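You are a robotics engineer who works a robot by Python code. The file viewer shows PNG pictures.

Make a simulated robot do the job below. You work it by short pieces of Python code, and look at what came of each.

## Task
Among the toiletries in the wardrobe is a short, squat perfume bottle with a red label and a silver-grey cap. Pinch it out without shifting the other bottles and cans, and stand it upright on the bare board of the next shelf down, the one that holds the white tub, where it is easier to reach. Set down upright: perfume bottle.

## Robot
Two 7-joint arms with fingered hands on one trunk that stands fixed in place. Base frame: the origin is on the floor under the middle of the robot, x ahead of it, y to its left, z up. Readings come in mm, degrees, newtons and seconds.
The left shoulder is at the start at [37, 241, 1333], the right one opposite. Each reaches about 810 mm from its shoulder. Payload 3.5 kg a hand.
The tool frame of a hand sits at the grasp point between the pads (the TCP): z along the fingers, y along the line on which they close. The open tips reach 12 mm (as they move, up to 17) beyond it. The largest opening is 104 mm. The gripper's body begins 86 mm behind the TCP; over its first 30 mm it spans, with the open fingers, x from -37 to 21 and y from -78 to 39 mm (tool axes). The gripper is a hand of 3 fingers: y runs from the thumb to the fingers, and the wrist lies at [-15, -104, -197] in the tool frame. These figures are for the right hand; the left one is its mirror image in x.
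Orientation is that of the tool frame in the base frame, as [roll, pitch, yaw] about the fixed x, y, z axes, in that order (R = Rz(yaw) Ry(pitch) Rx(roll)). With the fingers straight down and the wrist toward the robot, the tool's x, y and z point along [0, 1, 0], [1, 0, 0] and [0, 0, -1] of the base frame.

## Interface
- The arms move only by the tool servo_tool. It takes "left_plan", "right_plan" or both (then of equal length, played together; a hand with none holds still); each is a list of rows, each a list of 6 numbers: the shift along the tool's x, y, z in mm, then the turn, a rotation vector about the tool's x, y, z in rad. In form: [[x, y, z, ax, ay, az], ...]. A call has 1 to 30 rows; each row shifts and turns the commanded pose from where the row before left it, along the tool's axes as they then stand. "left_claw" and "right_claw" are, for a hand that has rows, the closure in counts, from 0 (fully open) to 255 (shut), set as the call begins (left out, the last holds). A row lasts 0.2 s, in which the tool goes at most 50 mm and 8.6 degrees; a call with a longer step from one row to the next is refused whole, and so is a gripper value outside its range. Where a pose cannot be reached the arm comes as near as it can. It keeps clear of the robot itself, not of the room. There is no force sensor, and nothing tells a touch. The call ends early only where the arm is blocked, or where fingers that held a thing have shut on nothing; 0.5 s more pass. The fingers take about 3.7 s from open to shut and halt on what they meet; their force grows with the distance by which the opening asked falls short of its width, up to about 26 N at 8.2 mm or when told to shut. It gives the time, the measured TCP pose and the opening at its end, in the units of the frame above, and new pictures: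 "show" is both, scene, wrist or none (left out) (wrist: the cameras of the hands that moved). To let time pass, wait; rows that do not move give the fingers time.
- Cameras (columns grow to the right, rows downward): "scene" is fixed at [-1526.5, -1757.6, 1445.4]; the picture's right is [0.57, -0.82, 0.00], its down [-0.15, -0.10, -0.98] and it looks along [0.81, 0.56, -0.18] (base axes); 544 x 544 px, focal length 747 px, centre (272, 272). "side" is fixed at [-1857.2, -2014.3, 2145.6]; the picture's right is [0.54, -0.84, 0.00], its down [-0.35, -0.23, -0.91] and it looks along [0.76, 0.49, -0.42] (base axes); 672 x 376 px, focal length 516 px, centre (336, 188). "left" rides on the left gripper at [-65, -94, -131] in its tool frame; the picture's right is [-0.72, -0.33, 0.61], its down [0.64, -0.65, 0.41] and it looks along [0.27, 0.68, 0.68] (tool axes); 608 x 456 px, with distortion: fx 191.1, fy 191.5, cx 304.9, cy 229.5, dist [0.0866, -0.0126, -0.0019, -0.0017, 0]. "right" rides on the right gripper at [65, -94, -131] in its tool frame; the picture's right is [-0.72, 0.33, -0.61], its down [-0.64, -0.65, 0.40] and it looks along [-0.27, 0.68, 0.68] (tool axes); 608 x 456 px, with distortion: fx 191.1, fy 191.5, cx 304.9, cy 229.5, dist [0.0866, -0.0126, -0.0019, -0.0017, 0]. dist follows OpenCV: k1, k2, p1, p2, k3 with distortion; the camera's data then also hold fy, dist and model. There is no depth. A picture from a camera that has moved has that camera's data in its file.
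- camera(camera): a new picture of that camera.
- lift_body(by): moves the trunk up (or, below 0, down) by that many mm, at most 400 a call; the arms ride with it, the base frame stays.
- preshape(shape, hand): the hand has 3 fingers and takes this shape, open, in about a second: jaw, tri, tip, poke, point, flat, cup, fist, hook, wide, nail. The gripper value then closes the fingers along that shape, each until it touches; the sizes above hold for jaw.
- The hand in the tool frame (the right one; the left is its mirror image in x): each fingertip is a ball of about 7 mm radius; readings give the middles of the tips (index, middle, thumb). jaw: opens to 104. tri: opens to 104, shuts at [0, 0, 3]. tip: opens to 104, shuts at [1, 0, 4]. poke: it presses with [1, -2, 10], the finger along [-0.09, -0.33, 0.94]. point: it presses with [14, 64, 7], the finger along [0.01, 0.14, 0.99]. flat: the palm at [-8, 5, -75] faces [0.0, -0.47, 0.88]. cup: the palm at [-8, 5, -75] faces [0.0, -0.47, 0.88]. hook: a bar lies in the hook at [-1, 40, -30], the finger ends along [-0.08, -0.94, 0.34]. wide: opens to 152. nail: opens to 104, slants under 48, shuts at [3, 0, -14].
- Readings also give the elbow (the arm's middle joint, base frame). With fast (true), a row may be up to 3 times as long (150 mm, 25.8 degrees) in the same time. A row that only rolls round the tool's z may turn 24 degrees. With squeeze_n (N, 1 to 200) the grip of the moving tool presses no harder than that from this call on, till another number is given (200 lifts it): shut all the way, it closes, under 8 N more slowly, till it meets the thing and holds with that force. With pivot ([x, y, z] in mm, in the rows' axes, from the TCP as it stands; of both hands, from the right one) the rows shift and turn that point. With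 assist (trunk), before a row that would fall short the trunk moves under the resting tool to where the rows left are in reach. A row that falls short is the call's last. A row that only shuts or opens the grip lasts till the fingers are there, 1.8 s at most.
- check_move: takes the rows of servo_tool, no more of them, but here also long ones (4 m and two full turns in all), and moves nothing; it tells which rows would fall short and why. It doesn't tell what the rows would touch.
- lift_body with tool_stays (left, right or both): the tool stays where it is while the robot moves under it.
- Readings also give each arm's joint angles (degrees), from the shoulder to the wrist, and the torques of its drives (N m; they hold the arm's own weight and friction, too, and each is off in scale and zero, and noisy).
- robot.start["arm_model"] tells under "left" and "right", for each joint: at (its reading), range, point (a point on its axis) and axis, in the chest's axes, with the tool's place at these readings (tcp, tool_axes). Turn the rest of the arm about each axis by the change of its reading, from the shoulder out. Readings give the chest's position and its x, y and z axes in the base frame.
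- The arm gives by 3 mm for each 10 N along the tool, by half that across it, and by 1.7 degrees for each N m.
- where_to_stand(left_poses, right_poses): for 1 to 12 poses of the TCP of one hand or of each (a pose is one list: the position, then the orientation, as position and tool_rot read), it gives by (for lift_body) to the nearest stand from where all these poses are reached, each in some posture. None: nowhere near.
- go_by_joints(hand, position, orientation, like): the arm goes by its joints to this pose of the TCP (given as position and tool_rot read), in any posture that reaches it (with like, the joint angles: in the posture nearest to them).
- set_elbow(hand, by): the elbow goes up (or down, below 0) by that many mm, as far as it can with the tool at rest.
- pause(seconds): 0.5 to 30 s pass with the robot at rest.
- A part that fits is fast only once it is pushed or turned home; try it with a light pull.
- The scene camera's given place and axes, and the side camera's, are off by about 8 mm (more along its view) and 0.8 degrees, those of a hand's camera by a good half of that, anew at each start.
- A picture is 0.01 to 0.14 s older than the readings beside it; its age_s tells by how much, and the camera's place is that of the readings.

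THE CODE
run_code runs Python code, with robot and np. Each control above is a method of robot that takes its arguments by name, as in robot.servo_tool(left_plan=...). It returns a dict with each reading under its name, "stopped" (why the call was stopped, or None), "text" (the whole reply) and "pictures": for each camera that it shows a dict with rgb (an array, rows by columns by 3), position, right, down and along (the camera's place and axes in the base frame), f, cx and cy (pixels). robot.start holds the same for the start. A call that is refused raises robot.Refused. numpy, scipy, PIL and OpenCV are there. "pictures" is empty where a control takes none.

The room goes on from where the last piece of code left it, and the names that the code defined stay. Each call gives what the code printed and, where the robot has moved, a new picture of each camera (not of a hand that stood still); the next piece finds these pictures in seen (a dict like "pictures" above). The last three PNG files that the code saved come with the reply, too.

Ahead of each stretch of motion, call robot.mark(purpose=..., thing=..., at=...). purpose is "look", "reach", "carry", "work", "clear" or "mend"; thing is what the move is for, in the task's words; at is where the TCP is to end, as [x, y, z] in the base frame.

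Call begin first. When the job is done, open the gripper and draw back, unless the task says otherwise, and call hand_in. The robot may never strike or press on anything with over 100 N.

Request:
begin()

```text
The code runs in /workdir/runs/start0.
time_s: 0.0
left_position: [-5.8, 161.8, 620.1]
left_tool_rot: [-133.8, 12.6, 126.1]
left_grip_width: 103.5
left_shape: jaw
left_fingertips: [[-5.6, 58.6, 3.4], [11.7, 58.2, 4.3], [0.0, -59.2, 2.3]]
left_joint angles: [-32.0, 9.5, -12.1, 69.1, 30.2, -32.7, 25.1]
left_joint torques: [-3.12, 0.8, -0.18, 3.29, 0.11, -0.02, -0.05]
left_elbow: [-109.0, 282.7, 1071.7]
right_position: [215.1, -273.1, 1365.6]
right_tool_rot: [-180.0, -0.1, 90.0]
right_grip_width: 103.6
right_shape: jaw
right_fingertips: [[7.0, 57.7, 3.5], [-11.0, 59.0, 4.3], [0.2, -59.3, 2.3]]
right_joint angles: [38.9, 114.3, 29.7, 141.6, 126.8, -87.1, 57.3]
right_joint torques: [0.34, 6.85, 2.81, -3.14, -0.65, 0.32, 0.06]
right_elbow: [-19.7, -508.5, 1455.6]
trunk travel left (down, up): [-428.0, 326.0]
chest position: [18.0, 0.4, 1333.6]
chest axes: [[0.9988, 0.0, -0.0481], [0.0, 1.0, 0.0], [0.0481, 0.0, 0.9988]]
at 0 s; pictures: scene, right, left, side
```

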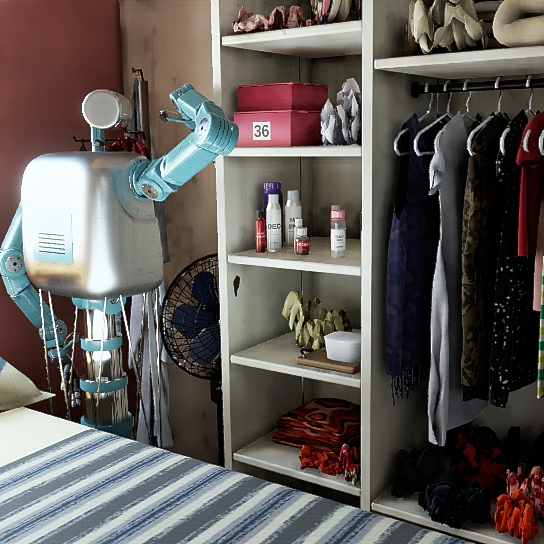

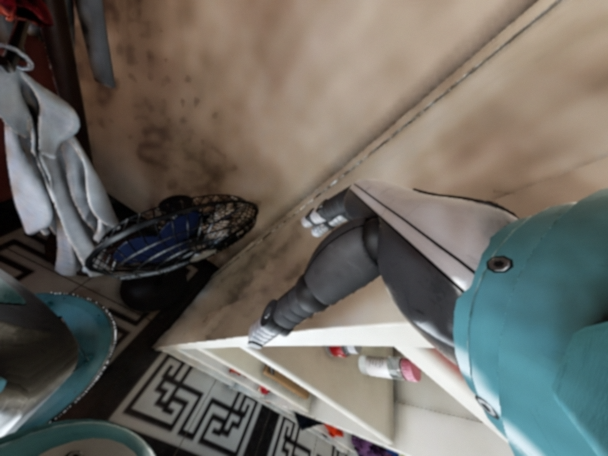

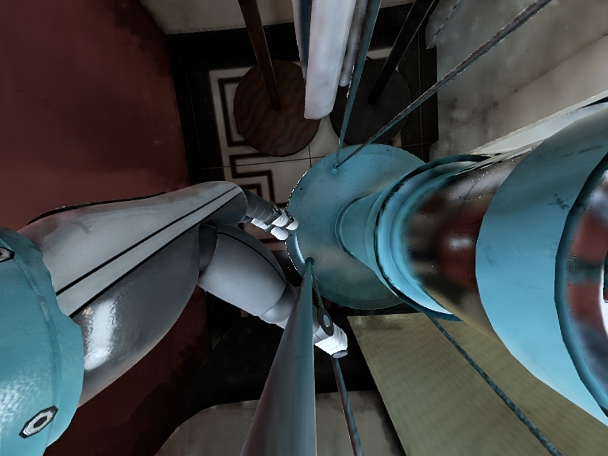

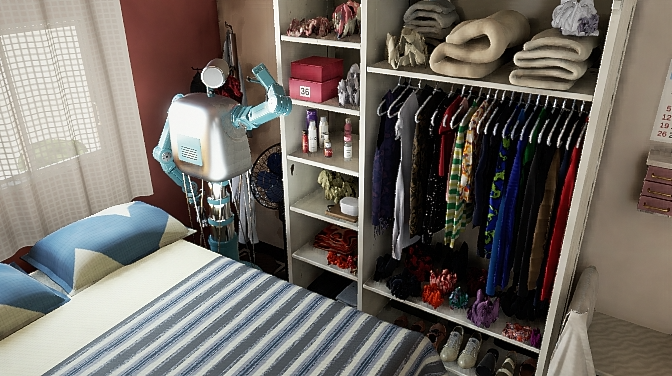

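```python
from PIL import Image
import cv2, json
print(robot.start.keys())
P=robot.start['pictures']
for k,v in P.items():
    print(k,{a:(b if a!='rgb' else b.shape) for a,b in v.items()})
print(robot.start['arm_model'])
def crop(p,box,s,name):
    im=Image.fromarray(p['rgb'] if isinstance(p,dict) else p).crop(box); im=im.resize((int(im.width*s),int(im.height*s)),Image.BICUBIC); im.save(name)
crop(P['scene'],(215,150,375,290),7,'a.png')
crop(P['side'],(275,95,375,185),10,'b.png')
crop(P['scene'],(215,270,375,410),7,'c.png')
```

```text
dict_keys(['stopped', 'text', 'time_s', 'left_position', 'left_tool_rot', 'left_grip_width', 'left_shape', 'left_fingertips', 'left_joint angles', 'left_joint torques', 'left_elbow', 'right_position', 'right_tool_rot', 'right_grip_width', 'right_shape', 'right_fingertips', 'right_joint angles', 'right_joint torques', 'right_elbow', 'trunk travel left (down, up)', 'chest position', 'chest axes', 'pictures', 'arm_model'])
scene {'position': array([-1526.5, -1757.6,  1445.4]), 'right': array([ 0.5663, -0.8242,  0.    ]), 'down': array([-0.1479, -0.1016, -0.9838]), 'along': array([ 0.8108,  0.5571, -0.1795]), 'f': 747.3, 'cx': 272.0, 'cy': 272.0, 'age_s': 0.117, 'rgb': (544, 544, 3)}
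right {'position': array([ 121.5, -208.4, 1497.3]), 'right': array([ 0.3261, -0.7197,  0.6129]), 'down': array([-0.6529, -0.6403, -0.4045]), 'along': array([ 0.6836, -0.2683, -0.6788]), 'f': 191.1, 'cx': 304.9, 'cy': 229.5, 'fy': 191.5, 'dist': array([ 0.0866, -0.0126, -0.0019, -0.0017,  0.    ]), 'model': 'radial', 'age_s': 0.119, 'rgb': (456, 608, 3)}
left {'position': array([ 34.6, 157.8, 788.7]), 'right': array([-0.1021, -0.9944, -0.028 ]), 'down': array([-0.9939,  0.1007,  0.0462]), 'along': array([-0.0431,  0.0325, -0.9986]), 'f': 191.1, 'cx': 304.9, 'cy': 229.5, 'fy': 191.5, 'dist': array([ 0.0866, -0.0126, -0.0019, -0.0017,  0.    ]), 'model': 'radial', 'age_s': 0.111, 'rgb': (456, 608, 3)}
side {'position': array([-1857.2, -2014.3,  2145.6]), 'right': array([ 0.5417, -0.8406,  0.    ]), 'down': array([-0.3532, -0.2276, -0.9075]), 'along': array([ 0.7628,  0.4916, -0.4201]), 'f': 516.5, 'cx': 336.0, 'cy': 188.0, 'age_s': 0.129, 'rgb': (376, 672, 3)}
{'left': {'at': [-32.02, 9.54, -12.13, 69.13, 30.2, -32.75, 25.05], 'range': [[-66.0, 170.0], [-23.0, 147.0], [-147.0, 147.0], [2.0, 144.0], [-164.0, 164.0], [-115.0, 115.0], [-172.0, 172.0]], 'point': [[20.0, 173.5, 0.0], [20.0, 240.5, 0.0], [-27.3, 255.5, -75.7], [-114.4, 284.6, -267.9], [-85.9, 279.1, -356.9], [22.2, 253.7, -510.2], [24.7, 238.9, -563.1]], 'axis': [[0.0, -1.0, 0.0], [0.8478, 0.0, -0.5302], [0.5229, -0.1658, 0.8361], [-0.2641, -0.9642, -0.026], [-0.5711, 0.1345, 0.8098], [0.1628, -0.9483, 0.2723], [-0.0451, 0.2686, 0.9622]], 'slides': [False, False, False, False, False, False, False], 'tcp': [11.6, 163.0, -714.4], 'tool_axes': [[-0.5648, 0.7876, -0.2463], [0.6852, 0.2813, -0.6719], [-0.4599, -0.5483, -0.6985]]}, 'right': {'at': [38.85, 114.33, 29.67, 141.57, 126.84, -87.07, 57.31], 'range': [[-66.0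, 170.0], [-23.0, 147.0], [-147.0, 147.0], [2.0, 144.0], [-164.0, 164.0], [-115.0, 115.0], [-172.0, 172.0]], 'point': [[20.0, -173.5, 0.0], [20.0, -240.5, 0.0], [-3.4, -323.0, 29.0], [-46.7, -509.5, 122.5], [-2.6, -446.3, 175.7], [82.1, -287.2, 233.6], [117.3, -287.1, 191.3]], 'axis': [[0.0, -1.0, 0.0], [-0.7787, 0.0, -0.6273], [-0.2585, -0.9112, 0.3209], [-0.8821, 0.358, 0.306], [0.4472, 0.8405, 0.3058], [0.6472, -0.5401, 0.538], [0.6395, 0.0003, -0.7688]], 'slides': [False, False, False, False, False, False, False], 'tcp': [195.9, -272.0, 41.6], 'tool_axes': [[-0.0003, 1.0, 0.0002], [0.9988, 0.0003, 0.048], [0.048, 0.0002, -0.9988]]}}
at 0 s; pictures: a.png, b.png, c.png
```

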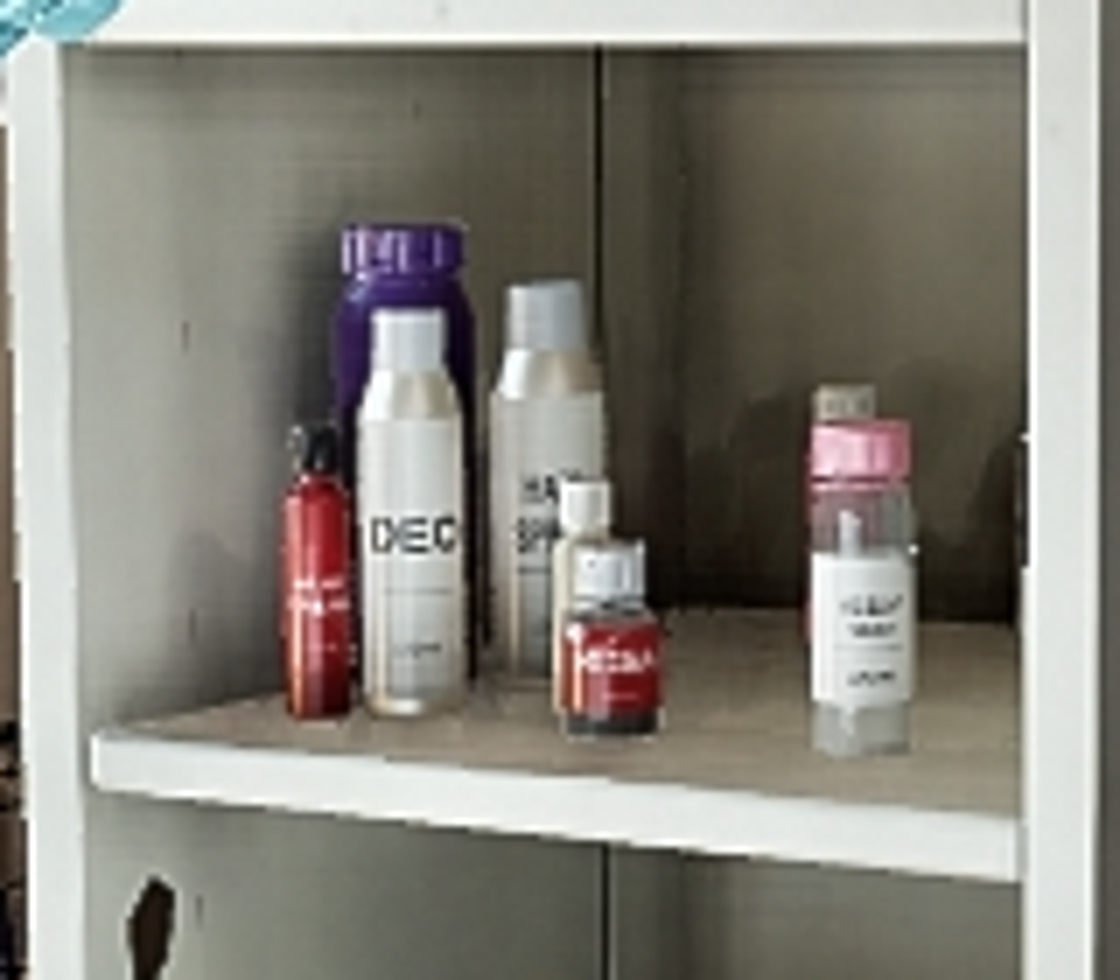

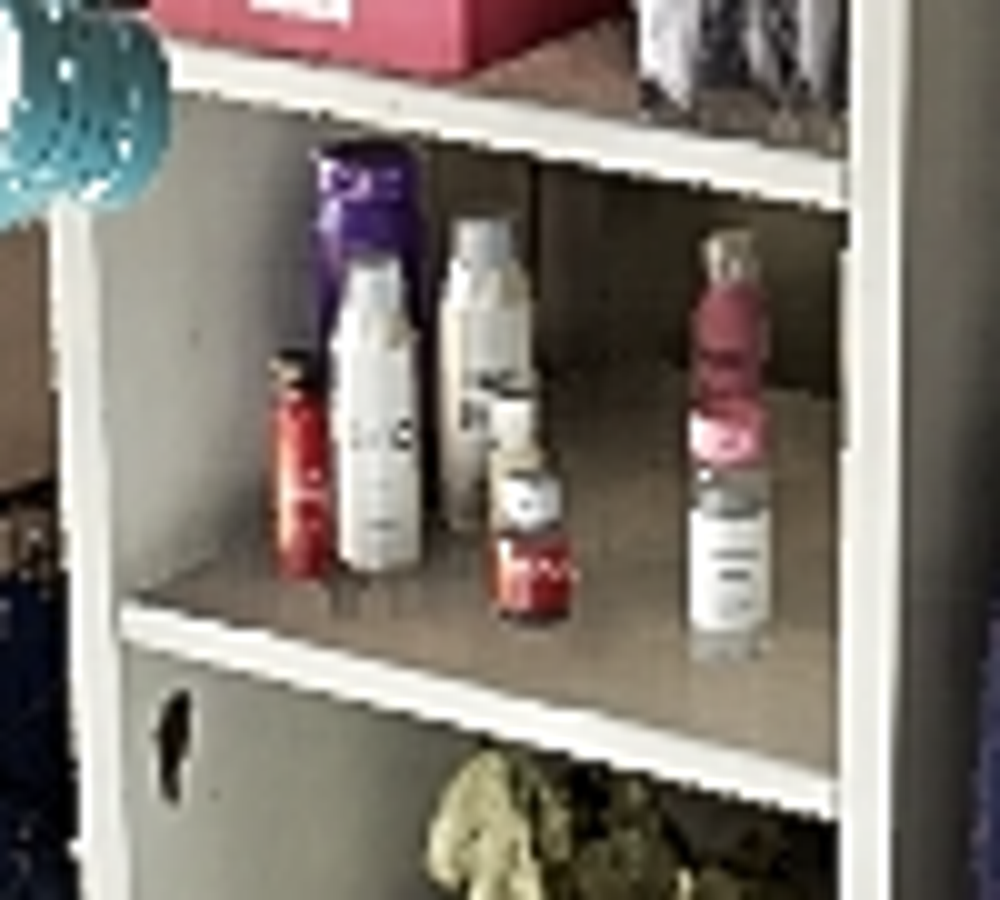

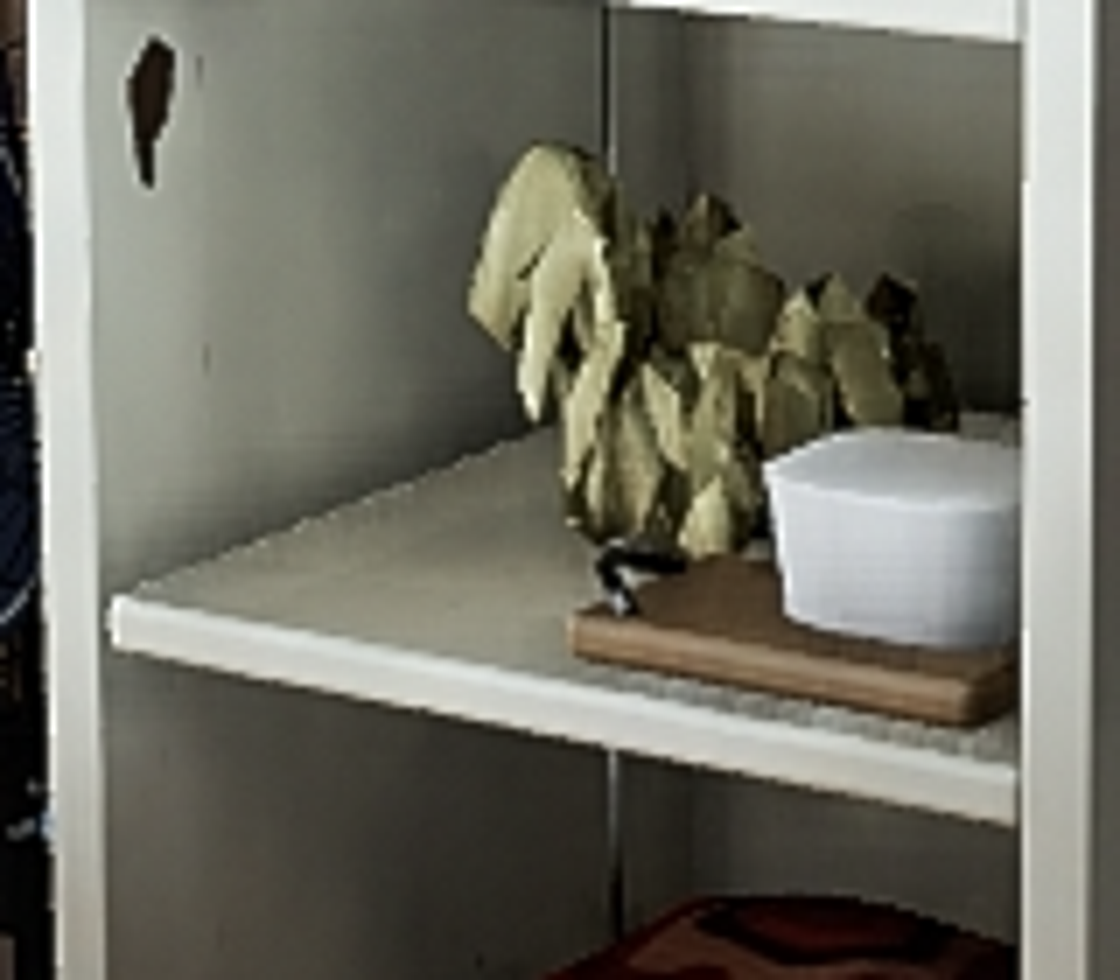

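```python
from scipy.spatial.transform import Rotation as Rot
from scipy.optimize import least_squares
def Rm(p): return np.array([p['right'],p['down'],p['along']]).T
def Kd(p): return np.array([[p['f'],0,p['cx']],[0,p.get('fy',p['f']),p['cy']],[0,0,1.]]), np.array(p.get('dist',np.zeros(5)),float)
def ray(p,uv):
    K,d=Kd(p)
    xy=cv2.undistortPointsIter(np.array([[uv]],float),K,d,None,None,(3,100,1e-9))[0,0]
    v=Rm(p)@np.array([xy[0],xy[1],1]); return np.array(p['position'],float),v/np.linalg.norm(v)
def proj(p,X):
    K,d=Kd(p); X=np.atleast_2d(X).astype(float)
    c=(X-p['position'])@Rm(p)
    return cv2.projectPoints(c,np.zeros(3),np.zeros(3),K,d)[0][:,0]
def tri(*obs):
    A=np.zeros((3,3));b=np.zeros(3);rs=[ray(*o) for o in obs]
    for o,v in rs:
        M=np.eye(3)-np.outer(v,v);A+=M;b+=M@o
    X=np.linalg.solve(A,b)
    return X.round(1),[round(float(np.linalg.norm(np.cross(X-o,v))),1) for o,v in rs]
def onz(p,uv,z):
    o,v=ray(p,uv);return o+v*(z-o[2])/v[2]
S=P['scene'];D=P['side'];H0=P['right']
a=lambda x,y:(215+x/7-.5,150+y/7-.5)
b=lambda x,y:(275+x/10-.5,95+y/10-.5)
print('shelfL',tri((S,a(93,735)),(D,b(122,603))))
print('shelfR',tri((S,a(1020,820)),(D,b(838,785))))
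print('perf top',tri((S,a(610,543)),(D,b(532,475))))
print('pink top',tri((S,a(860,423)),(D,b(728,410))))
print('deo top',tri((S,a(408,312)),(D,b(373,260))))
crop(H0,(140,290,480,456),4,'a.png')
crop(S,(130,60,290,220),6,'b.png')
crop(D,(220,40,380,300),4,'c.png')
```

```text
shelfL (array([ 328.1, -290.4, 1072.6]), [17.7, 17.7])
shelfR (array([ 272. , -797.4, 1093.7]), [15.8, 15.8])
perf top (array([ 406.2, -520.5, 1169.9]), [16.7, 16.7])
pink top (array([ 408.8, -645.2, 1229.9]), [15.9, 15.9])
deo top (array([ 442.6, -388.2, 1262.8]), [16.1, 16.1])
at 0 s; pictures: a.png, b.png, c.png
```

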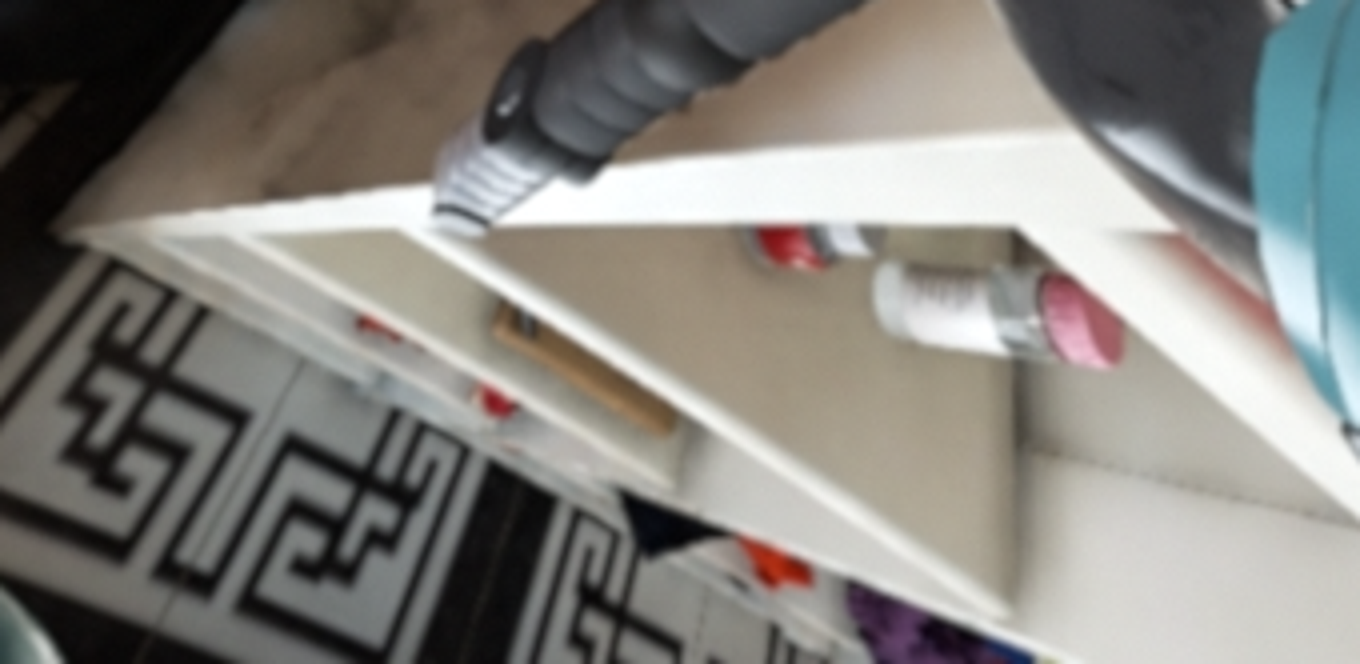

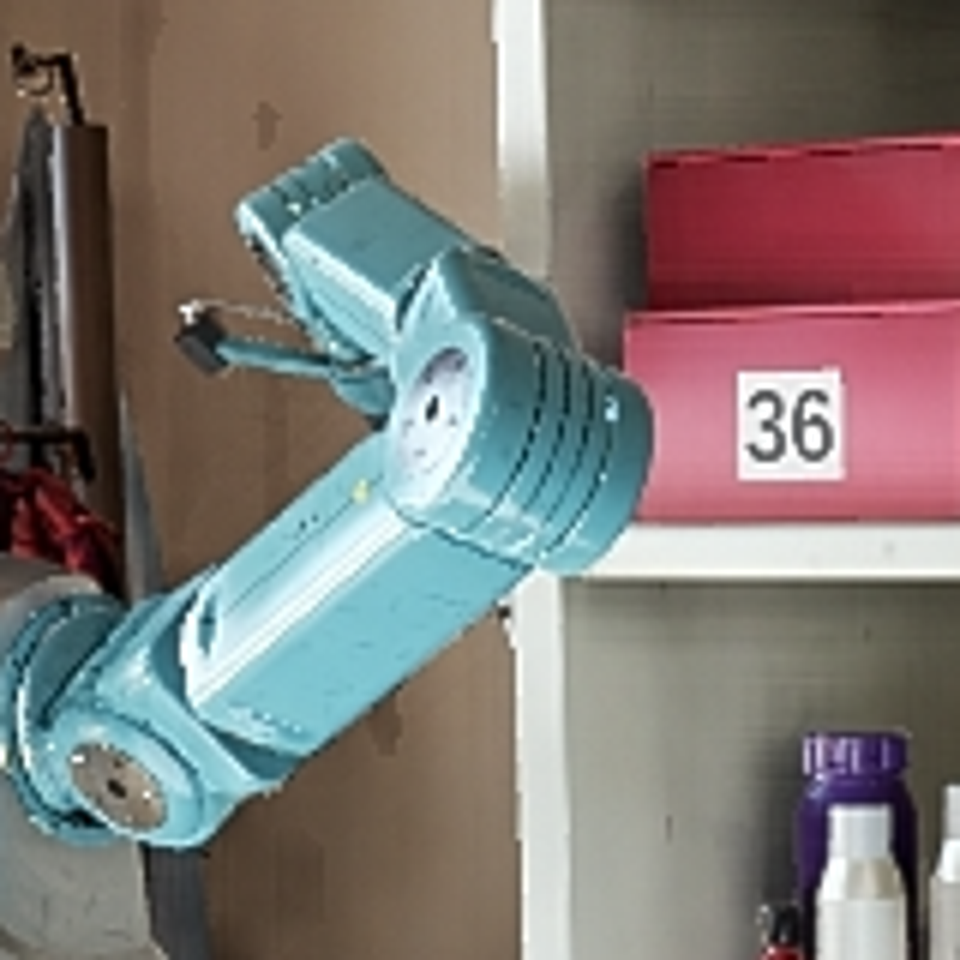

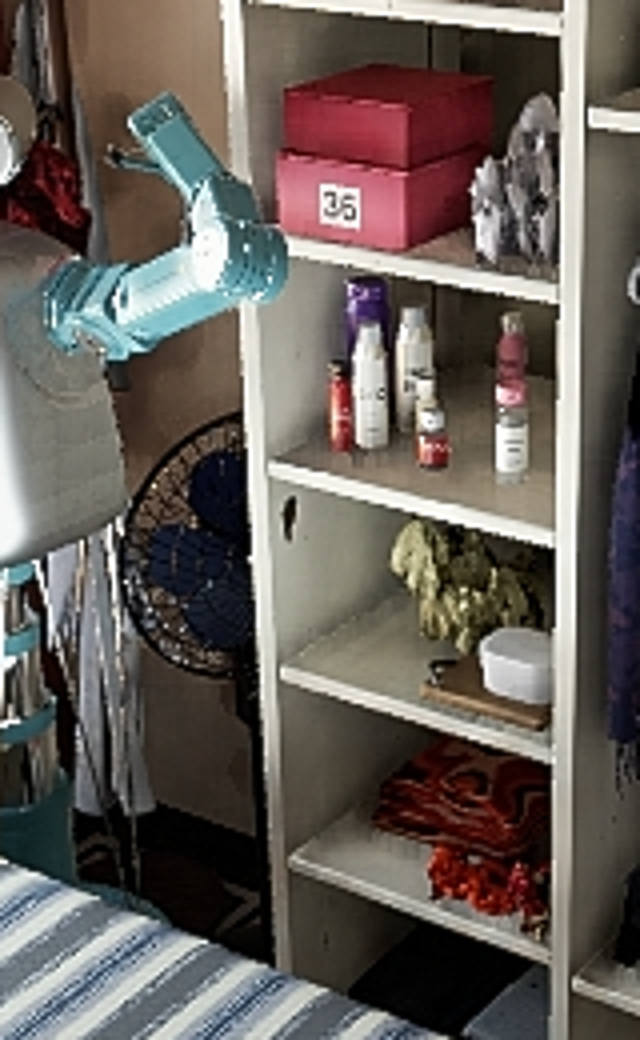

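```python
a=lambda x,y:(215+x/7,150+y/7)
b=lambda x,y:(275+x/10,95+y/10)
c=lambda x,y:(215+x/7,270+y/7)
d=lambda x,y:(220+x/4,40+y/4)
e=lambda x,y:(130+x/6,60+y/6)
h=lambda x,y:(140+x/4-.5,290+y/4-.5)
def adj(p,q):
    p=dict(p);R=Rm(p);R2=R@Rot.from_rotvec(np.radians(q[3:6])).as_matrix()
    p['position']=p['position']+R@q[:3];p['right'],p['down'],p['along']=R2.T;return p
def line_res(p,uv,X0,dv):
    o,v=ray(p,uv);n=np.cross(X0-o,dv);n/=np.linalg.norm(n);return float(n@v)*p['f']
def model(q):
    s,dd,hh=adj(S,q[0:6]),adj(D,q[6:12]),adj(H0,q[12:18])
    x0,y0,yaw,W,z1,z2,z3,t=q[18:26]
    u=np.array([np.sin(np.radians(yaw)),-np.cos(np.radians(yaw)),0]) # along the front, to the right
    F=lambda w,z:np.array([x0,y0,z])+u*w
    perf=q[26:29];pink=q[29:32]
    r=[]
    def pt(p,uv,X,sg=.6): r.extend((proj(p,X)[0]-uv)/sg)
    def ln(p,uv,X,dv,sg=.6): r.append(line_res(p,uv,X,dv)/sg)
    pt(s,a(93,735),F(0,z2));pt(s,a(93,787),F(0,z2-t));pt(s,a(1020,820),F(W,z2));pt(s,a(1020,880),F(W,z2-t))
    ln(s,a(150,42),F(0,z3-t),u);pt(s,a(1025,45),F(W,z3-t))
    pt(s,c(112,597),F(0,z1));pt(s,c(112,645),F(0,z1-t));pt(s,c(1016,768),F(W,z1));pt(s,c(1016,825),F(W,z1-t))
    pt(dd,b(122,603),F(0,z2));pt(dd,b(122,637),F(0,z2-t));pt(dd,b(838,785),F(W,z2));pt(dd,b(838,822),F(W,z2-t))
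    pt(dd,b(847,168),F(W,z3));pt(dd,b(847,208),F(W,z3-t));pt(dd,d(282,668),F(0,z1));pt(dd,d(551,748),F(W,z1))
    pt(hh,h(1012,613),F(W,z2),2);pt(hh,h(675,487),F(W,z1),2)
    ln(hh,h(430,228),F(0,z2),u,1);ln(hh,h(1015,228),F(0,z3-t),u,1);ln(hh,h(1170,233),F(0,z3),u,1);ln(hh,h(1350,510),F(0,z3-t),u,1);ln(hh,h(255,235),F(0,z1),u,1)
    ez=np.array([0,0,1.])
    ln(hh,h(1000,226),F(0,0),ez,4);ln(hh,h(520,226),F(0,0),ez,3)
    pt(s,a(610,543),perf);pt(dd,b(532,475),perf);pt(hh,h(868,232),perf,2.5)
    pt(s,a(860,423),pink);pt(dd,b(728,410),pink);pt(hh,h(1092,322),pink,1.5)
    pt(s,e(200,340),H0['position'],3);pt(dd,d(116,156),H0['position'],2)
    for k,(sp,sr) in enumerate([(8,.6),(8,.6),(4,.35)]):
        r.extend(q[6*k:6*k+3]/sp);r.extend(q[6*k+3:6*k+6]/sr)
    return np.array(r)
q0=np.r_[np.zeros(18),320,-290,0,500,760,1080,1400,25,406,-520,1170,408,-645,1230]
sol=least_squares(model,q0);q=sol.x
np.set_printoptions(suppress=True,precision=2,linewidth=150)
print(q[:18].reshape(3,6));print(q[18:]);print(np.sqrt(np.diag(np.linalg.inv(sol.jac.T@sol.jac)))[18:]);print(sol.fun)
S2,D2,H2=adj(S,q[:6]),adj(D,q[6:12]),adj(H0,q[12:18])
z1,z2,z3=q[22:25]
for n,uv in dict(perf=(612,730),pink=(860,747),deo=(412,708),red=(320,712),hair=(545,682)).items(): print(n,onz(S2,a(*uv),z2))
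for n,(u1,u2) in dict(deo=((408,312),(373,260)),red=((313,427),(293,357)),hair=((545,283),(483,222)),small=((585,483),(515,400)),purple=((403,228),(365,152)),rose=((845,386),(730,237))).items(): print(n,tri((S2,a(*u1)),(D2,b(*u2))))
for n,uv in dict(boardFL=(572,660),boardFR=(968,728),cloth=(580,535),cloth2=(710,560)).items(): print(n,onz(S2,c(*uv),z1))
```

```text
[[-6.17  2.35 -8.16 -0.01 -0.74  0.83]
 [-0.38  2.63  6.83 -0.59 -0.09  0.22]
 [ 1.2   0.61  3.41  0.24  0.43 -0.51]]
[ 201.89 -368.35    0.23  449.15  781.72 1095.1  1413.36   24.31  292.99 -574.67 1178.4   304.85 -688.21 1231.93]
[4.42 5.77 0.36 2.5  5.19 4.4  3.91 0.99 5.92 5.51 4.61 5.22 5.35 4.35]
[-0.12 -0.81  0.24  0.09  0.03  0.26 -0.05  0.89  0.58 -0.26 -0.88 -0.07 -0.64  0.28  0.57  0.06  0.06 -0.01  0.59  0.47 -0.31  0.8   0.92 -0.05
 -1.3  -0.17 -0.11  0.09 -0.57 -0.04  0.96 -0.96 -1.32  0.24  0.07  0.31 -0.28  0.3   0.    0.39  1.28 -2.61  0.62 -0.79  0.83  0.64 -0.14 -0.04
 -0.11  0.54  0.91 -0.45 -0.2   0.31 -0.41  0.86  1.45 -0.73  0.54  0.87  0.36  1.07 -0.77  0.29 -1.02 -0.01 -1.24  1.38 -0.05  0.33  0.85 -0.98
 -0.14  0.37  0.3   0.15  0.85  0.7   1.23 -1.46]
perf [ 313.5  -561.83 1095.1 ]
pink [ 325.8  -676.34 1095.1 ]
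deo [ 322.54 -451.59 1095.1 ]
red [ 293.48 -422.73 1095.1 ]
hair [ 415.27 -460.25 1095.1 ]
deo (array([ 328.3, -449.2, 1268.2]), [0.3, 0.3])
red (array([ 286.5, -425.8, 1220.9]), [1.0, 1.0])
hair (array([ 392.3, -478.1, 1277.2]), [0.1, 0.1])
small (array([ 353.1, -523.9, 1194.8]), [0.3, 0.3])
purple (array([ 408.2, -389.7, 1298.5]), [0.9, 0.9])
rose (array([ 607.6, -504.8, 1214.6]), [0.0, 0.0])
boardFL [ 228.62 -593.08  781.72]
boardFR [ 237.19 -777.45  781.72]
cloth [ 388.72 -492.63  781.72]
cloth2 [ 385.64 -564.07  781.72]
at 0 s; pictures: none, as the robot has not moved
```

```python
AM=robot.start['arm_model']['right'];st=robot.start
CP=np.array(st['chest position']);CA=np.array(st['chest axes']).T
def fk(j,cp=None,ca=None):
    cp=CP if cp is None else cp; ca=CA if ca is None else ca
    R=np.eye(3);t=np.zeros(3);pts=[]
    for i in range(7):
        p=np.array(AM['point'][i]);ax=np.array(AM['axis'][i]);ax=ax/np.linalg.norm(ax)
        pts.append(R@p+t)
        Ri=Rot.from_rotvec(ax*np.radians(j[i]-AM['at'][i])).as_matrix()
        t=R@(p-Ri@p)+t;R=R@Ri
    return cp+ca@(R@np.array(AM['tcp'])+t),ca@R@np.array(AM['tool_axes']).T,cp+np.array(pts)@ca.T
j0=np.array(st['right_joint angles']);print(fk(j0))
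lo,hi=np.array(AM['range']).T
def toolR(yaw,tilt):
    return Rot.from_euler('z',yaw,degrees=True).as_matrix()@Rot.from_euler('y',tilt,degrees=True).as_matrix()@np.array([[0,0,1],[0,-1,0],[1,0,0.]]).T
def eul(R): return Rot.from_matrix(R).as_euler('xyz',degrees=True)
def Reul(e): return Rot.from_euler('xyz',e,degrees=True).as_matrix()
def ik(p,R,js,w=.02,cp=None):
    def f(j):
        pp,RR,_=fk(j,cp);return np.r_[pp-p,300*Rot.from_matrix(R.T@RR).as_rotvec(),w*(j-js)]
    s=least_squares(f,np.clip(js,lo+1,hi-1),bounds=(lo,hi));return s.x,np.linalg.norm(s.fun[:6])
for name,p,R in [('pre',[190,-560,1170],toolR(-5,20)),('grasp',[300,-570,1130],toolR(-5,20)),('place',[290,-490,817],toolR(-5,20)),('out',[150,-490,840],toolR(-5,20))]:
    for js in ([-30,20,-30,110,0,0,0],[-30,60,0,110,100,-40,60],j0):
        j,er=ik(np.array(p),R,np.array(js,float));print(name,j.round(0),round(er,1),fk(j)[2][3].round(0),fk(j)[2][5].round(0))
    print(robot.where_to_stand(right_poses=[list(p)+list(eul(R))])['text'])
print([onz(S2,uv,z) for z in (500,600) for uv in [(85,428),(470,540)]])
```

```text
(array([ 215.64, -271.71, 1365.83]), array([[-0.,  1.,  0.],
       [ 1.,  0., -0.],
       [-0.,  0., -1.]]), array([[  37.98, -173.1 , 1332.64],
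       [  37.98, -240.1 , 1332.64],
       [  16.  , -322.62, 1362.67],
       [ -22.79, -509.17, 1458.04],
       [  23.71, -445.93, 1509.1 ],
       [ 110.93, -286.76, 1562.93],
       [ 144.12, -286.69, 1519.04]]))
pre [-47.  -1.  72. 144.  43. -38.  86.] 4.9 [-187. -264. 1131.] [   8. -444. 1220.]
pre [-42.  -2.  74. 144.  47. -42.  80.] 4.9 [-171. -257. 1113.] [   8. -444. 1220.]
pre [  91.  147. -119.  144.  -16.  -44.  172.] 50.9 [-202. -425. 1325.] [  60. -449. 1228.]
by: 100.0
grasp [-16.   1.  59. 136.  22. -52.  76.] 0.0 [ -43. -270. 1042.] [ 119. -449. 1183.]
grasp [-19.   3.  57. 136.  20. -50.  82.] 0.0 [ -61. -282. 1049.] [ 119. -449. 1183.]
grasp [ 124.  147. -135.  136.  -12.  -46.  149.] 0.1 [-159. -422. 1191.] [ 119. -449. 1183.]
by: 0.0
place [-24.   1.  24.  79.  52.  23.  46.] 0.0 [ -73. -259. 1051.] [ 109. -369.  870.]
place [-27.  14.   8.  79.  79.  35.  34.] 0.0 [ -84. -315. 1065.] [ 109. -369.  870.]
place [-27.  13.   8.  79.  78.  35.  34.] 0.0 [ -84. -314. 1065.] [ 109. -369.  870.]
by: -100.0
out [-46.   5.  19.  86.  52.  34.  60.] 0.0 [-171. -275. 1116.] [ -31. -369.  893.]
out [-49.  16.   7.  86.  71.  45.  51.] 0.0 [-172. -326. 1131.] [ -31. -369.  893.]
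out [ 108.  147. -147.  113.  -29.  -18.  172.] 176.6 [-192. -418. 1247.] [  10. -493. 1069.]
by: 0.0
[array([ 18.75, 112.81, 500.  ]), array([   46.54, -1196.33,   500.  ]), array([-145.95,  -85.18,  600.  ]), array([ -121.1 , -1255.72,   600.  ])]
at 0 s; pictures: scene, side
```

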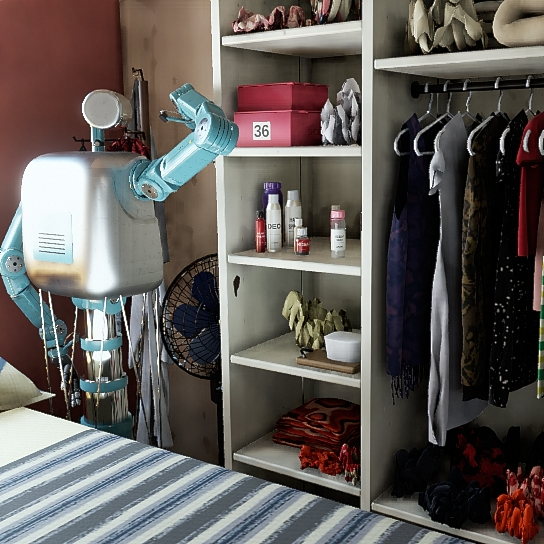

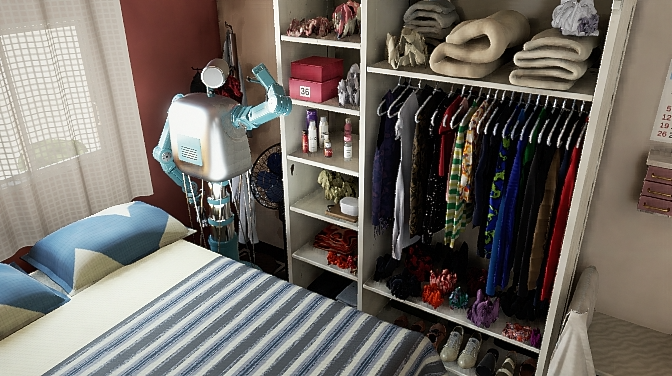

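```python
from scipy.interpolate import PchipInterpolator, CubicSpline
WR=np.array([-15,-104,-197.])
HP=[([6,59,3],10),([-11,59,4],10),([0,-60,2],10),([6,60,-35],16),([-14,60,-35],16),([0,-55,-50],18),([0,25,-80],30),([-5,-25,-110],38),([-15,-70,-152],45),([-15,-104,-197],50),([65,-94,-131],25)]
HPp=np.array([x for x,_ in HP],float);HPr=np.array([r for _,r in HP],float)
def boxes(xf=200,yl=-368,yr=-817,zs=(782,1095,1413)):
    B=[([xf-5,yl,0],[750,yl+28,2200]),([xf-5,yr-28,0],[750,yr,2200])]
    for z in zs:B.append(([xf,yr,z-25],[750,yl,z]))
    return B
def clear(p,R,B=None):
    X=p+HPp@R.T;m=1e9;w=None
    for k,(l,u) in enumerate(B or boxes()):
        dd=np.linalg.norm(np.maximum(0,np.maximum(np.array(l)-X,X-np.array(u))),axis=1)-HPr
        if dd.min()<m:m=dd.min();w=(k,int(dd.argmin()))
    return round(m),w
def path(W,step=40,ang=7.5):
    W=np.array(W,float)
    cost=lambda A,B:max(np.linalg.norm(A[:3]-B[:3])/step,np.degrees(Rot.from_matrix(toolR(*A[3:]).T@toolR(*B[3:])).magnitude())/ang)
    s=np.r_[0,np.cumsum([cost(W[i],W[i+1]) for i in range(len(W)-1)])]
    f=PchipInterpolator(s,W);ss=np.linspace(0,s[-1],400);Q=f(ss)
    L=np.r_[0,np.cumsum([cost(Q[i],Q[i+1]) for i in range(399)])];n=int(np.ceil(L[-1]))
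    return [(x[:3],toolR(*x[3:])) for x in f(np.interp(np.linspace(0,L[-1],n+1)[1:],L,ss))]
def rows(p,R,poses):
    out=[]
    for p2,R2 in poses:
        out.append([float(x) for x in np.r_[R.T@(p2-p),Rot.from_matrix(R.T@R2).as_rotvec()]]);p,R=p2,R2
    return out
def sim(poses,j):
    for p,R in poses:
        j,er=ik(p,R,j);pts=fk(j)[2];print(p.round(0),j.round(0),round(er,1),'elb',pts[3].round(0),'wr',pts[5].round(0),clear(p,R))
p0=np.array(st['right_position']);R0=Reul(st['right_tool_rot'])
W1=[[*p0,90,90],[140,-295,1375,72,90],[105,-385,1365,48,85],[110,-520,1300,25,62],[135,-590,1215,14,33],[175,-597,1160,12,15]]
ps=path(W1);sim(ps,j0)
r=robot.check_move(right_plan=rows(p0,R0,ps));print(r['text'])
```

```text
[ 178. -278. 1371.] [ 47. 116.  31. 143. 133. -94.  64.] 0.0 elb [ -45. -506. 1452.] wr [  73. -280. 1569.] (24, (0, 4))
[ 149. -289. 1375.] [  54.  117.   31.  142.  138. -101.   69.] 0.0 elb [ -62. -503. 1445.] wr [  44. -277. 1572.] (6, (0, 4))
[ 131. -304. 1375.] [  59.  117.   29.  142.  139. -107.   74.] 0.0 elb [ -72. -503. 1436.] wr [  29. -280. 1572.] (-3, (0, 4))
[ 118. -329. 1373.] [  67.  114.   24.  142.  138. -115.   79.] 0.0 elb [ -71. -511. 1415.] wr [  17. -295. 1569.] (6, (0, 3))
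[ 108. -359. 1369.] [  83.  122.    4.  141.  134. -115.   72.] 0.0 elb [-115. -496. 1388.] wr [   9. -318. 1565.] (25, (4, 3))
[ 105. -392. 1364.] [  92.  127.   -9.  141.  127. -115.   68.] 0.0 elb [-140. -484. 1364.] wr [   6. -345. 1559.] (34, (4, 3))
[ 105. -425. 1353.] [ 101.  130.  -21.  140.  119. -115.   66.] 0.0 elb [-151. -477. 1334.] wr [   2. -376. 1545.] (39, (4, 3))
[ 106. -456. 1339.] [ 108.  135.  -32.  139.  111. -112.   62.] 0.0 elb [-163. -465. 1302.] wr [  -6. -408. 1526.] (47, (4, 3))
[ 108. -486. 1323.] [ 115.  140.  -42.  137.  104. -109.   60.] 0.0 elb [-171. -450. 1271.] wr [ -16. -437. 1503.] (58, (4, 3))
[ 109. -513. 1305.] [ 121.  144.  -50.  136.   98. -104.   58.] 0.0 elb [-175. -435. 1240.] wr [ -27. -463. 1476.] (72, (4, 3))
[ 112. -536. 1287.] [ 129.  147.  -57.  134.   92. -102.   56.] 0.0 elb [-164. -425. 1203.] wr [ -38. -485. 1445.] (88, (4, 3))
[ 117. -557. 1268.] [ 145.  147.  -63.  132.   84. -108.   53.] 0.0 elb [-119. -426. 1152.] wr [ -47. -503. 1411.] (104, (4, 3))
[ 123. -574. 1247.] [ 164.  147.  -67.  130.   74. -115.   48.] 1.9 elb [ -51. -427. 1111.] wr [ -53. -519. 1375.] (121, (4, 6))
[ 130. -586. 1227.] [ 170.  147.  -69.  126.   71. -115.   45.] 21.9 elb [ -25. -427. 1102.] wr [ -57. -541. 1356.] (124, (3, 1))
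[ 140. -592. 1205.] [ 170.  147.  -70.  120.   71. -111.   45.] 51.7 elb [ -24. -427. 1102.] wr [ -59. -567. 1342.] (99, (3, 1))
[ 156. -596. 1183.] [ 170.  147.  -73.  112.   73. -105.   44.] 81.6 elb [ -23. -427. 1102.] wr [ -55. -599. 1321.] (72, (3, 1))
[ 175. -597. 1160.] [170. 147. -77. 102.  76. -97.  39.] 109.4 elb [ -21. -428. 1102.] wr [ -44. -639. 1284.] (45, (3, 1))
right hand would fall short: row 14, 15, 16, 17 (row 14: joint 2, 6 at its end (1 is at the shoulder); short by 27.0 mm and 7.0 degrees; another posture of the arm reaches the last pose; with assist the robot looks for a place from which the rows are in reach)
right fingertips at the last pose, as now bent (base frame): [[191.0, -652.0, 1166.0], [188.0, -654.0, 1149.0], [165.0, -538.0, 1160.0]]
at 0 s; pictures: scene, side
```

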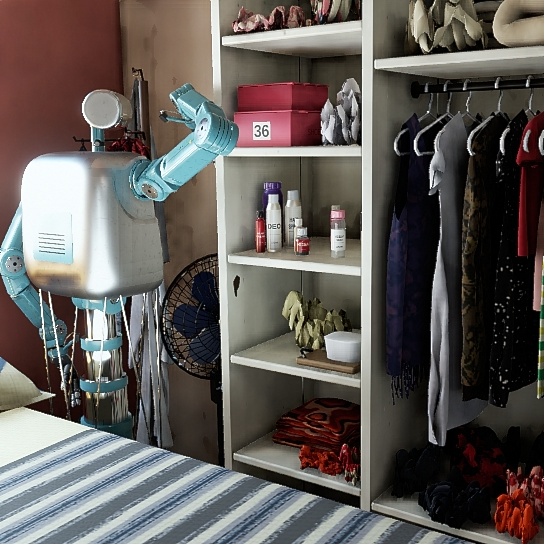

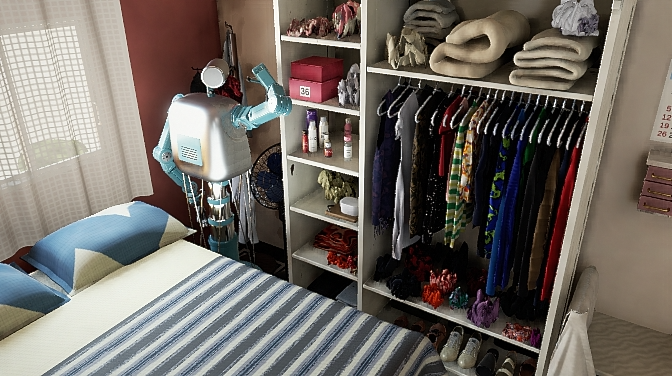

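```python
def clearf(p,R,pts,B=None):
    X=np.vstack([p+HPp@R.T,pts[3],(pts[3]+pts[5])/2]);rr=np.r_[HPr,60,50]
    out=np.full(len(X),1e9)
    for l,u in (B or [([195,-900,0],[750,-338,2200])]):
        qd=np.maximum(np.array(l)-X,X-np.array(u))
        out=np.minimum(out,np.linalg.norm(np.maximum(0,qd),axis=1)+np.minimum(qd.max(1),0)-rr)
    qd=np.maximum(np.array([-150,-185,950])-X,X-np.array([150,185,1420]))
    ch=np.linalg.norm(np.maximum(0,qd),axis=1)+np.minimum(qd.max(1),0)-rr
    hd=np.linalg.norm(X-np.array([30,0,1550]),axis=1)-80-rr
    return out,np.minimum(ch,hd)
def showj(J):
    for j in J:
        p,R,pts=fk(j);o,ch=clearf(p,R,pts);print(j.round(0),p.round(0),'z',R[:,2].round(2),'elb',pts[3].round(0),'wr',pts[5].round(0),round(o.min()),round(ch.min()))
pg=np.array([140,-600,1175.]);Rg=toolR(12,15)
for js in ([-45,20,50,135,60,-40,70],[-60,40,50,135,60,-40,70],[-30,10,70,135,90,-40,30]):
    jg,er=ik(pg,Rg,np.array(js,float));print(er)
    showj([j0+(jg-j0)*t for t in np.linspace(0,1,11)])
```

```text
0.01417130083073767
[ 39. 114.  30. 142. 127. -87.  57.] [ 216. -272. 1366.] z [ 0. -0. -1.] elb [ -23. -509. 1458.] wr [ 111. -287. 1563.] 24 55
[ 31. 103.  36. 139. 124. -83.  55.] [ 238. -249. 1374.] z [ 0.03  0.18 -0.98] elb [  18. -530. 1419.] wr [ 131. -315. 1559.] 2 68
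[ 23.  92.  41. 137. 121. -80.  53.] [ 257. -237. 1386.] z [ 0.05  0.38 -0.92] elb [  47. -541. 1370.] wr [ 151. -350. 1547.] -29 72
[ 15.  81.  47. 135. 119. -76.  50.] [ 277. -240. 1398.] z [ 0.08  0.58 -0.81] elb [  62. -542. 1313.] wr [ 168. -390. 1523.] -54 88
[  7.  70.  53. 133. 116. -72.  48.] [ 298. -262. 1405.] z [ 0.13  0.75 -0.65] elb [  60. -532. 1255.] wr [ 179. -433. 1488.] -67 114
[ -2.  59.  59. 131. 113. -69.  46.] [ 317. -303. 1400.] z [ 0.23  0.85 -0.47] elb [  43. -512. 1200.] wr [ 179. -474. 1441.] -98 149
[-10.  49.  65. 129. 111. -65.  44.] [ 328. -359. 1379.] z [ 0.37  0.88 -0.3 ] elb [  11. -483. 1154.] wr [ 164. -511. 1386.] -127 190
[-18.  38.  71. 127. 108. -61.  41.] [ 323. -424. 1340.] z [ 0.55  0.82 -0.17] elb [ -31. -445. 1121.] wr [ 131. -539. 1329.] -165 200
[-26.  27.  77. 124. 105. -58.  39.] [ 293. -492. 1286.] z [ 0.73  0.67 -0.12] elb [ -80. -400. 1104.] wr [  79. -554. 1275.] -152 155
[-34.  16.  83. 122. 103. -54.  37.] [ 233. -554. 1227.] z [ 0.88  0.46 -0.15] elb [-128. -349. 1104.] wr [   9. -555. 1234.] -79 104
[-42.   5.  88. 120. 100. -50.  35.] [ 140. -600. 1175.] z [ 0.94  0.2  -0.26] elb [-172. -293. 1121.] wr [ -72. -538. 1211.] 28 50
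0.015667182571060215
[ 39. 114.  30. 142. 127. -87.  57.] [ 216. -272. 1366.] z [ 0. -0. -1.] elb [ -23. -509. 1458.] wr [ 111. -287. 1563.] 24 55
[ 30. 103.  35. 139. 124. -83.  55.] [ 238. -247. 1373.] z [ 0.02  0.19 -0.98] elb [  19. -530. 1419.] wr [ 133. -315. 1558.] 1 67
[ 22.  92.  41. 137. 122. -79.  53.] [ 257. -234. 1383.] z [ 0.03  0.39 -0.92] elb [  48. -541. 1369.] wr [ 155. -350. 1544.] -30 70
[ 14.  81.  47. 135. 120. -75.  50.] [ 278. -236. 1394.] z [ 0.05  0.6  -0.8 ] elb [  62. -542. 1313.] wr [ 174. -390. 1519.] -59 86
[  5.  70.  52. 133. 117. -71.  48.] [ 299. -257. 1400.] z [ 0.1   0.76 -0.64] elb [  59. -532. 1254.] wr [ 186. -432. 1483.] -73 112
[ -3.  60.  58. 131. 115. -67.  45.] [ 319. -297. 1395.] z [ 0.2   0.87 -0.45] elb [  39. -512. 1200.] wr [ 186. -473. 1435.] -94 147
[-12.  49.  64. 129. 112. -63.  43.] [ 331. -353. 1373.] z [ 0.35  0.9  -0.28] elb [   5. -483. 1155.] wr [ 171. -509. 1379.] -123 187
[-20.  38.  69. 127. 110. -59.  41.] [ 326. -419. 1334.] z [ 0.53  0.83 -0.15] elb [ -40. -446. 1124.] wr [ 136. -537. 1321.] -159 201
[-29.  27.  75. 124. 108. -55.  38.] [ 296. -488. 1281.] z [ 0.72  0.69 -0.1 ] elb [ -90. -400. 1110.] wr [  82. -553. 1269.] -155 155
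[-37.  16.  81. 122. 105. -51.  36.] [ 234. -552. 1223.] z [ 0.87  0.47 -0.14] elb [-140. -349. 1113.] wr [  11. -554. 1230.] -81 104
[-46.   5.  86. 120. 103. -46.  34.] [ 140. -600. 1175.] z [ 0.94  0.2  -0.26] elb [-184. -294. 1133.] wr [ -72. -538. 1211.] 28 54
0.0037953763502152965
[ 39. 114.  30. 142. 127. -87.  57.] [ 216. -272. 1366.] z [ 0. -0. -1.] elb [ -23. -509. 1458.] wr [ 111. -287. 1563.] 24 55
[ 31. 103.  36. 139. 124. -83.  55.] [ 238. -248. 1374.] z [ 0.03  0.18 -0.98] elb [  18. -530. 1419.] wr [ 131. -315. 1559.] 1 68
[ 22.  92.  41. 137. 122. -79.  53.] [ 257. -236. 1385.] z [ 0.05  0.39 -0.92] elb [  48. -541. 1370.] wr [ 152. -350. 1546.] -29 71
[ 14.  81.  47. 135. 119. -76.  50.] [ 277. -239. 1397.] z [ 0.07  0.59 -0.81] elb [  62. -542. 1313.] wr [ 170. -390. 1522.] -56 87
[  6.  70.  53. 133. 116. -72.  48.] [ 298. -261. 1404.] z [ 0.12  0.75 -0.65] elb [  60. -532. 1254.] wr [ 181. -433. 1486.] -69 114
[ -2.  59.  59. 131. 114. -68.  46.] [ 317. -301. 1398.] z [ 0.22  0.86 -0.46] elb [  41. -512. 1200.] wr [ 182. -474. 1439.] -97 149
[-10.  49.  65. 129. 111. -64.  43.] [ 329. -357. 1377.] z [ 0.36  0.88 -0.29] elb [   9. -483. 1154.] wr [ 166. -510. 1384.] -126 189
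[-19.  38.  70. 127. 109. -60.  41.] [ 324. -423. 1338.] z [ 0.54  0.82 -0.16] elb [ -34. -445. 1122.] wr [ 133. -538. 1326.] -163 200
[-27.  27.  76. 124. 106. -57.  39.] [ 294. -491. 1284.] z [ 0.73  0.68 -0.11] elb [ -83. -400. 1106.] wr [  80. -554. 1273.] -153 155
[-35.  16.  82. 122. 104. -53.  37.] [ 233. -553. 1226.] z [ 0.87  0.46 -0.15] elb [-132. -349. 1107.] wr [  10. -555. 1233.] -80 104
[-43.   5.  88. 120. 101. -49.  34.] [ 140. -600. 1175.] z [ 0.94  0.2  -0.26] elb [-176. -293. 1125.] wr [ -72. -538. 1211.] 28 51
at 0 s; pictures: none, as the robot has not moved
```

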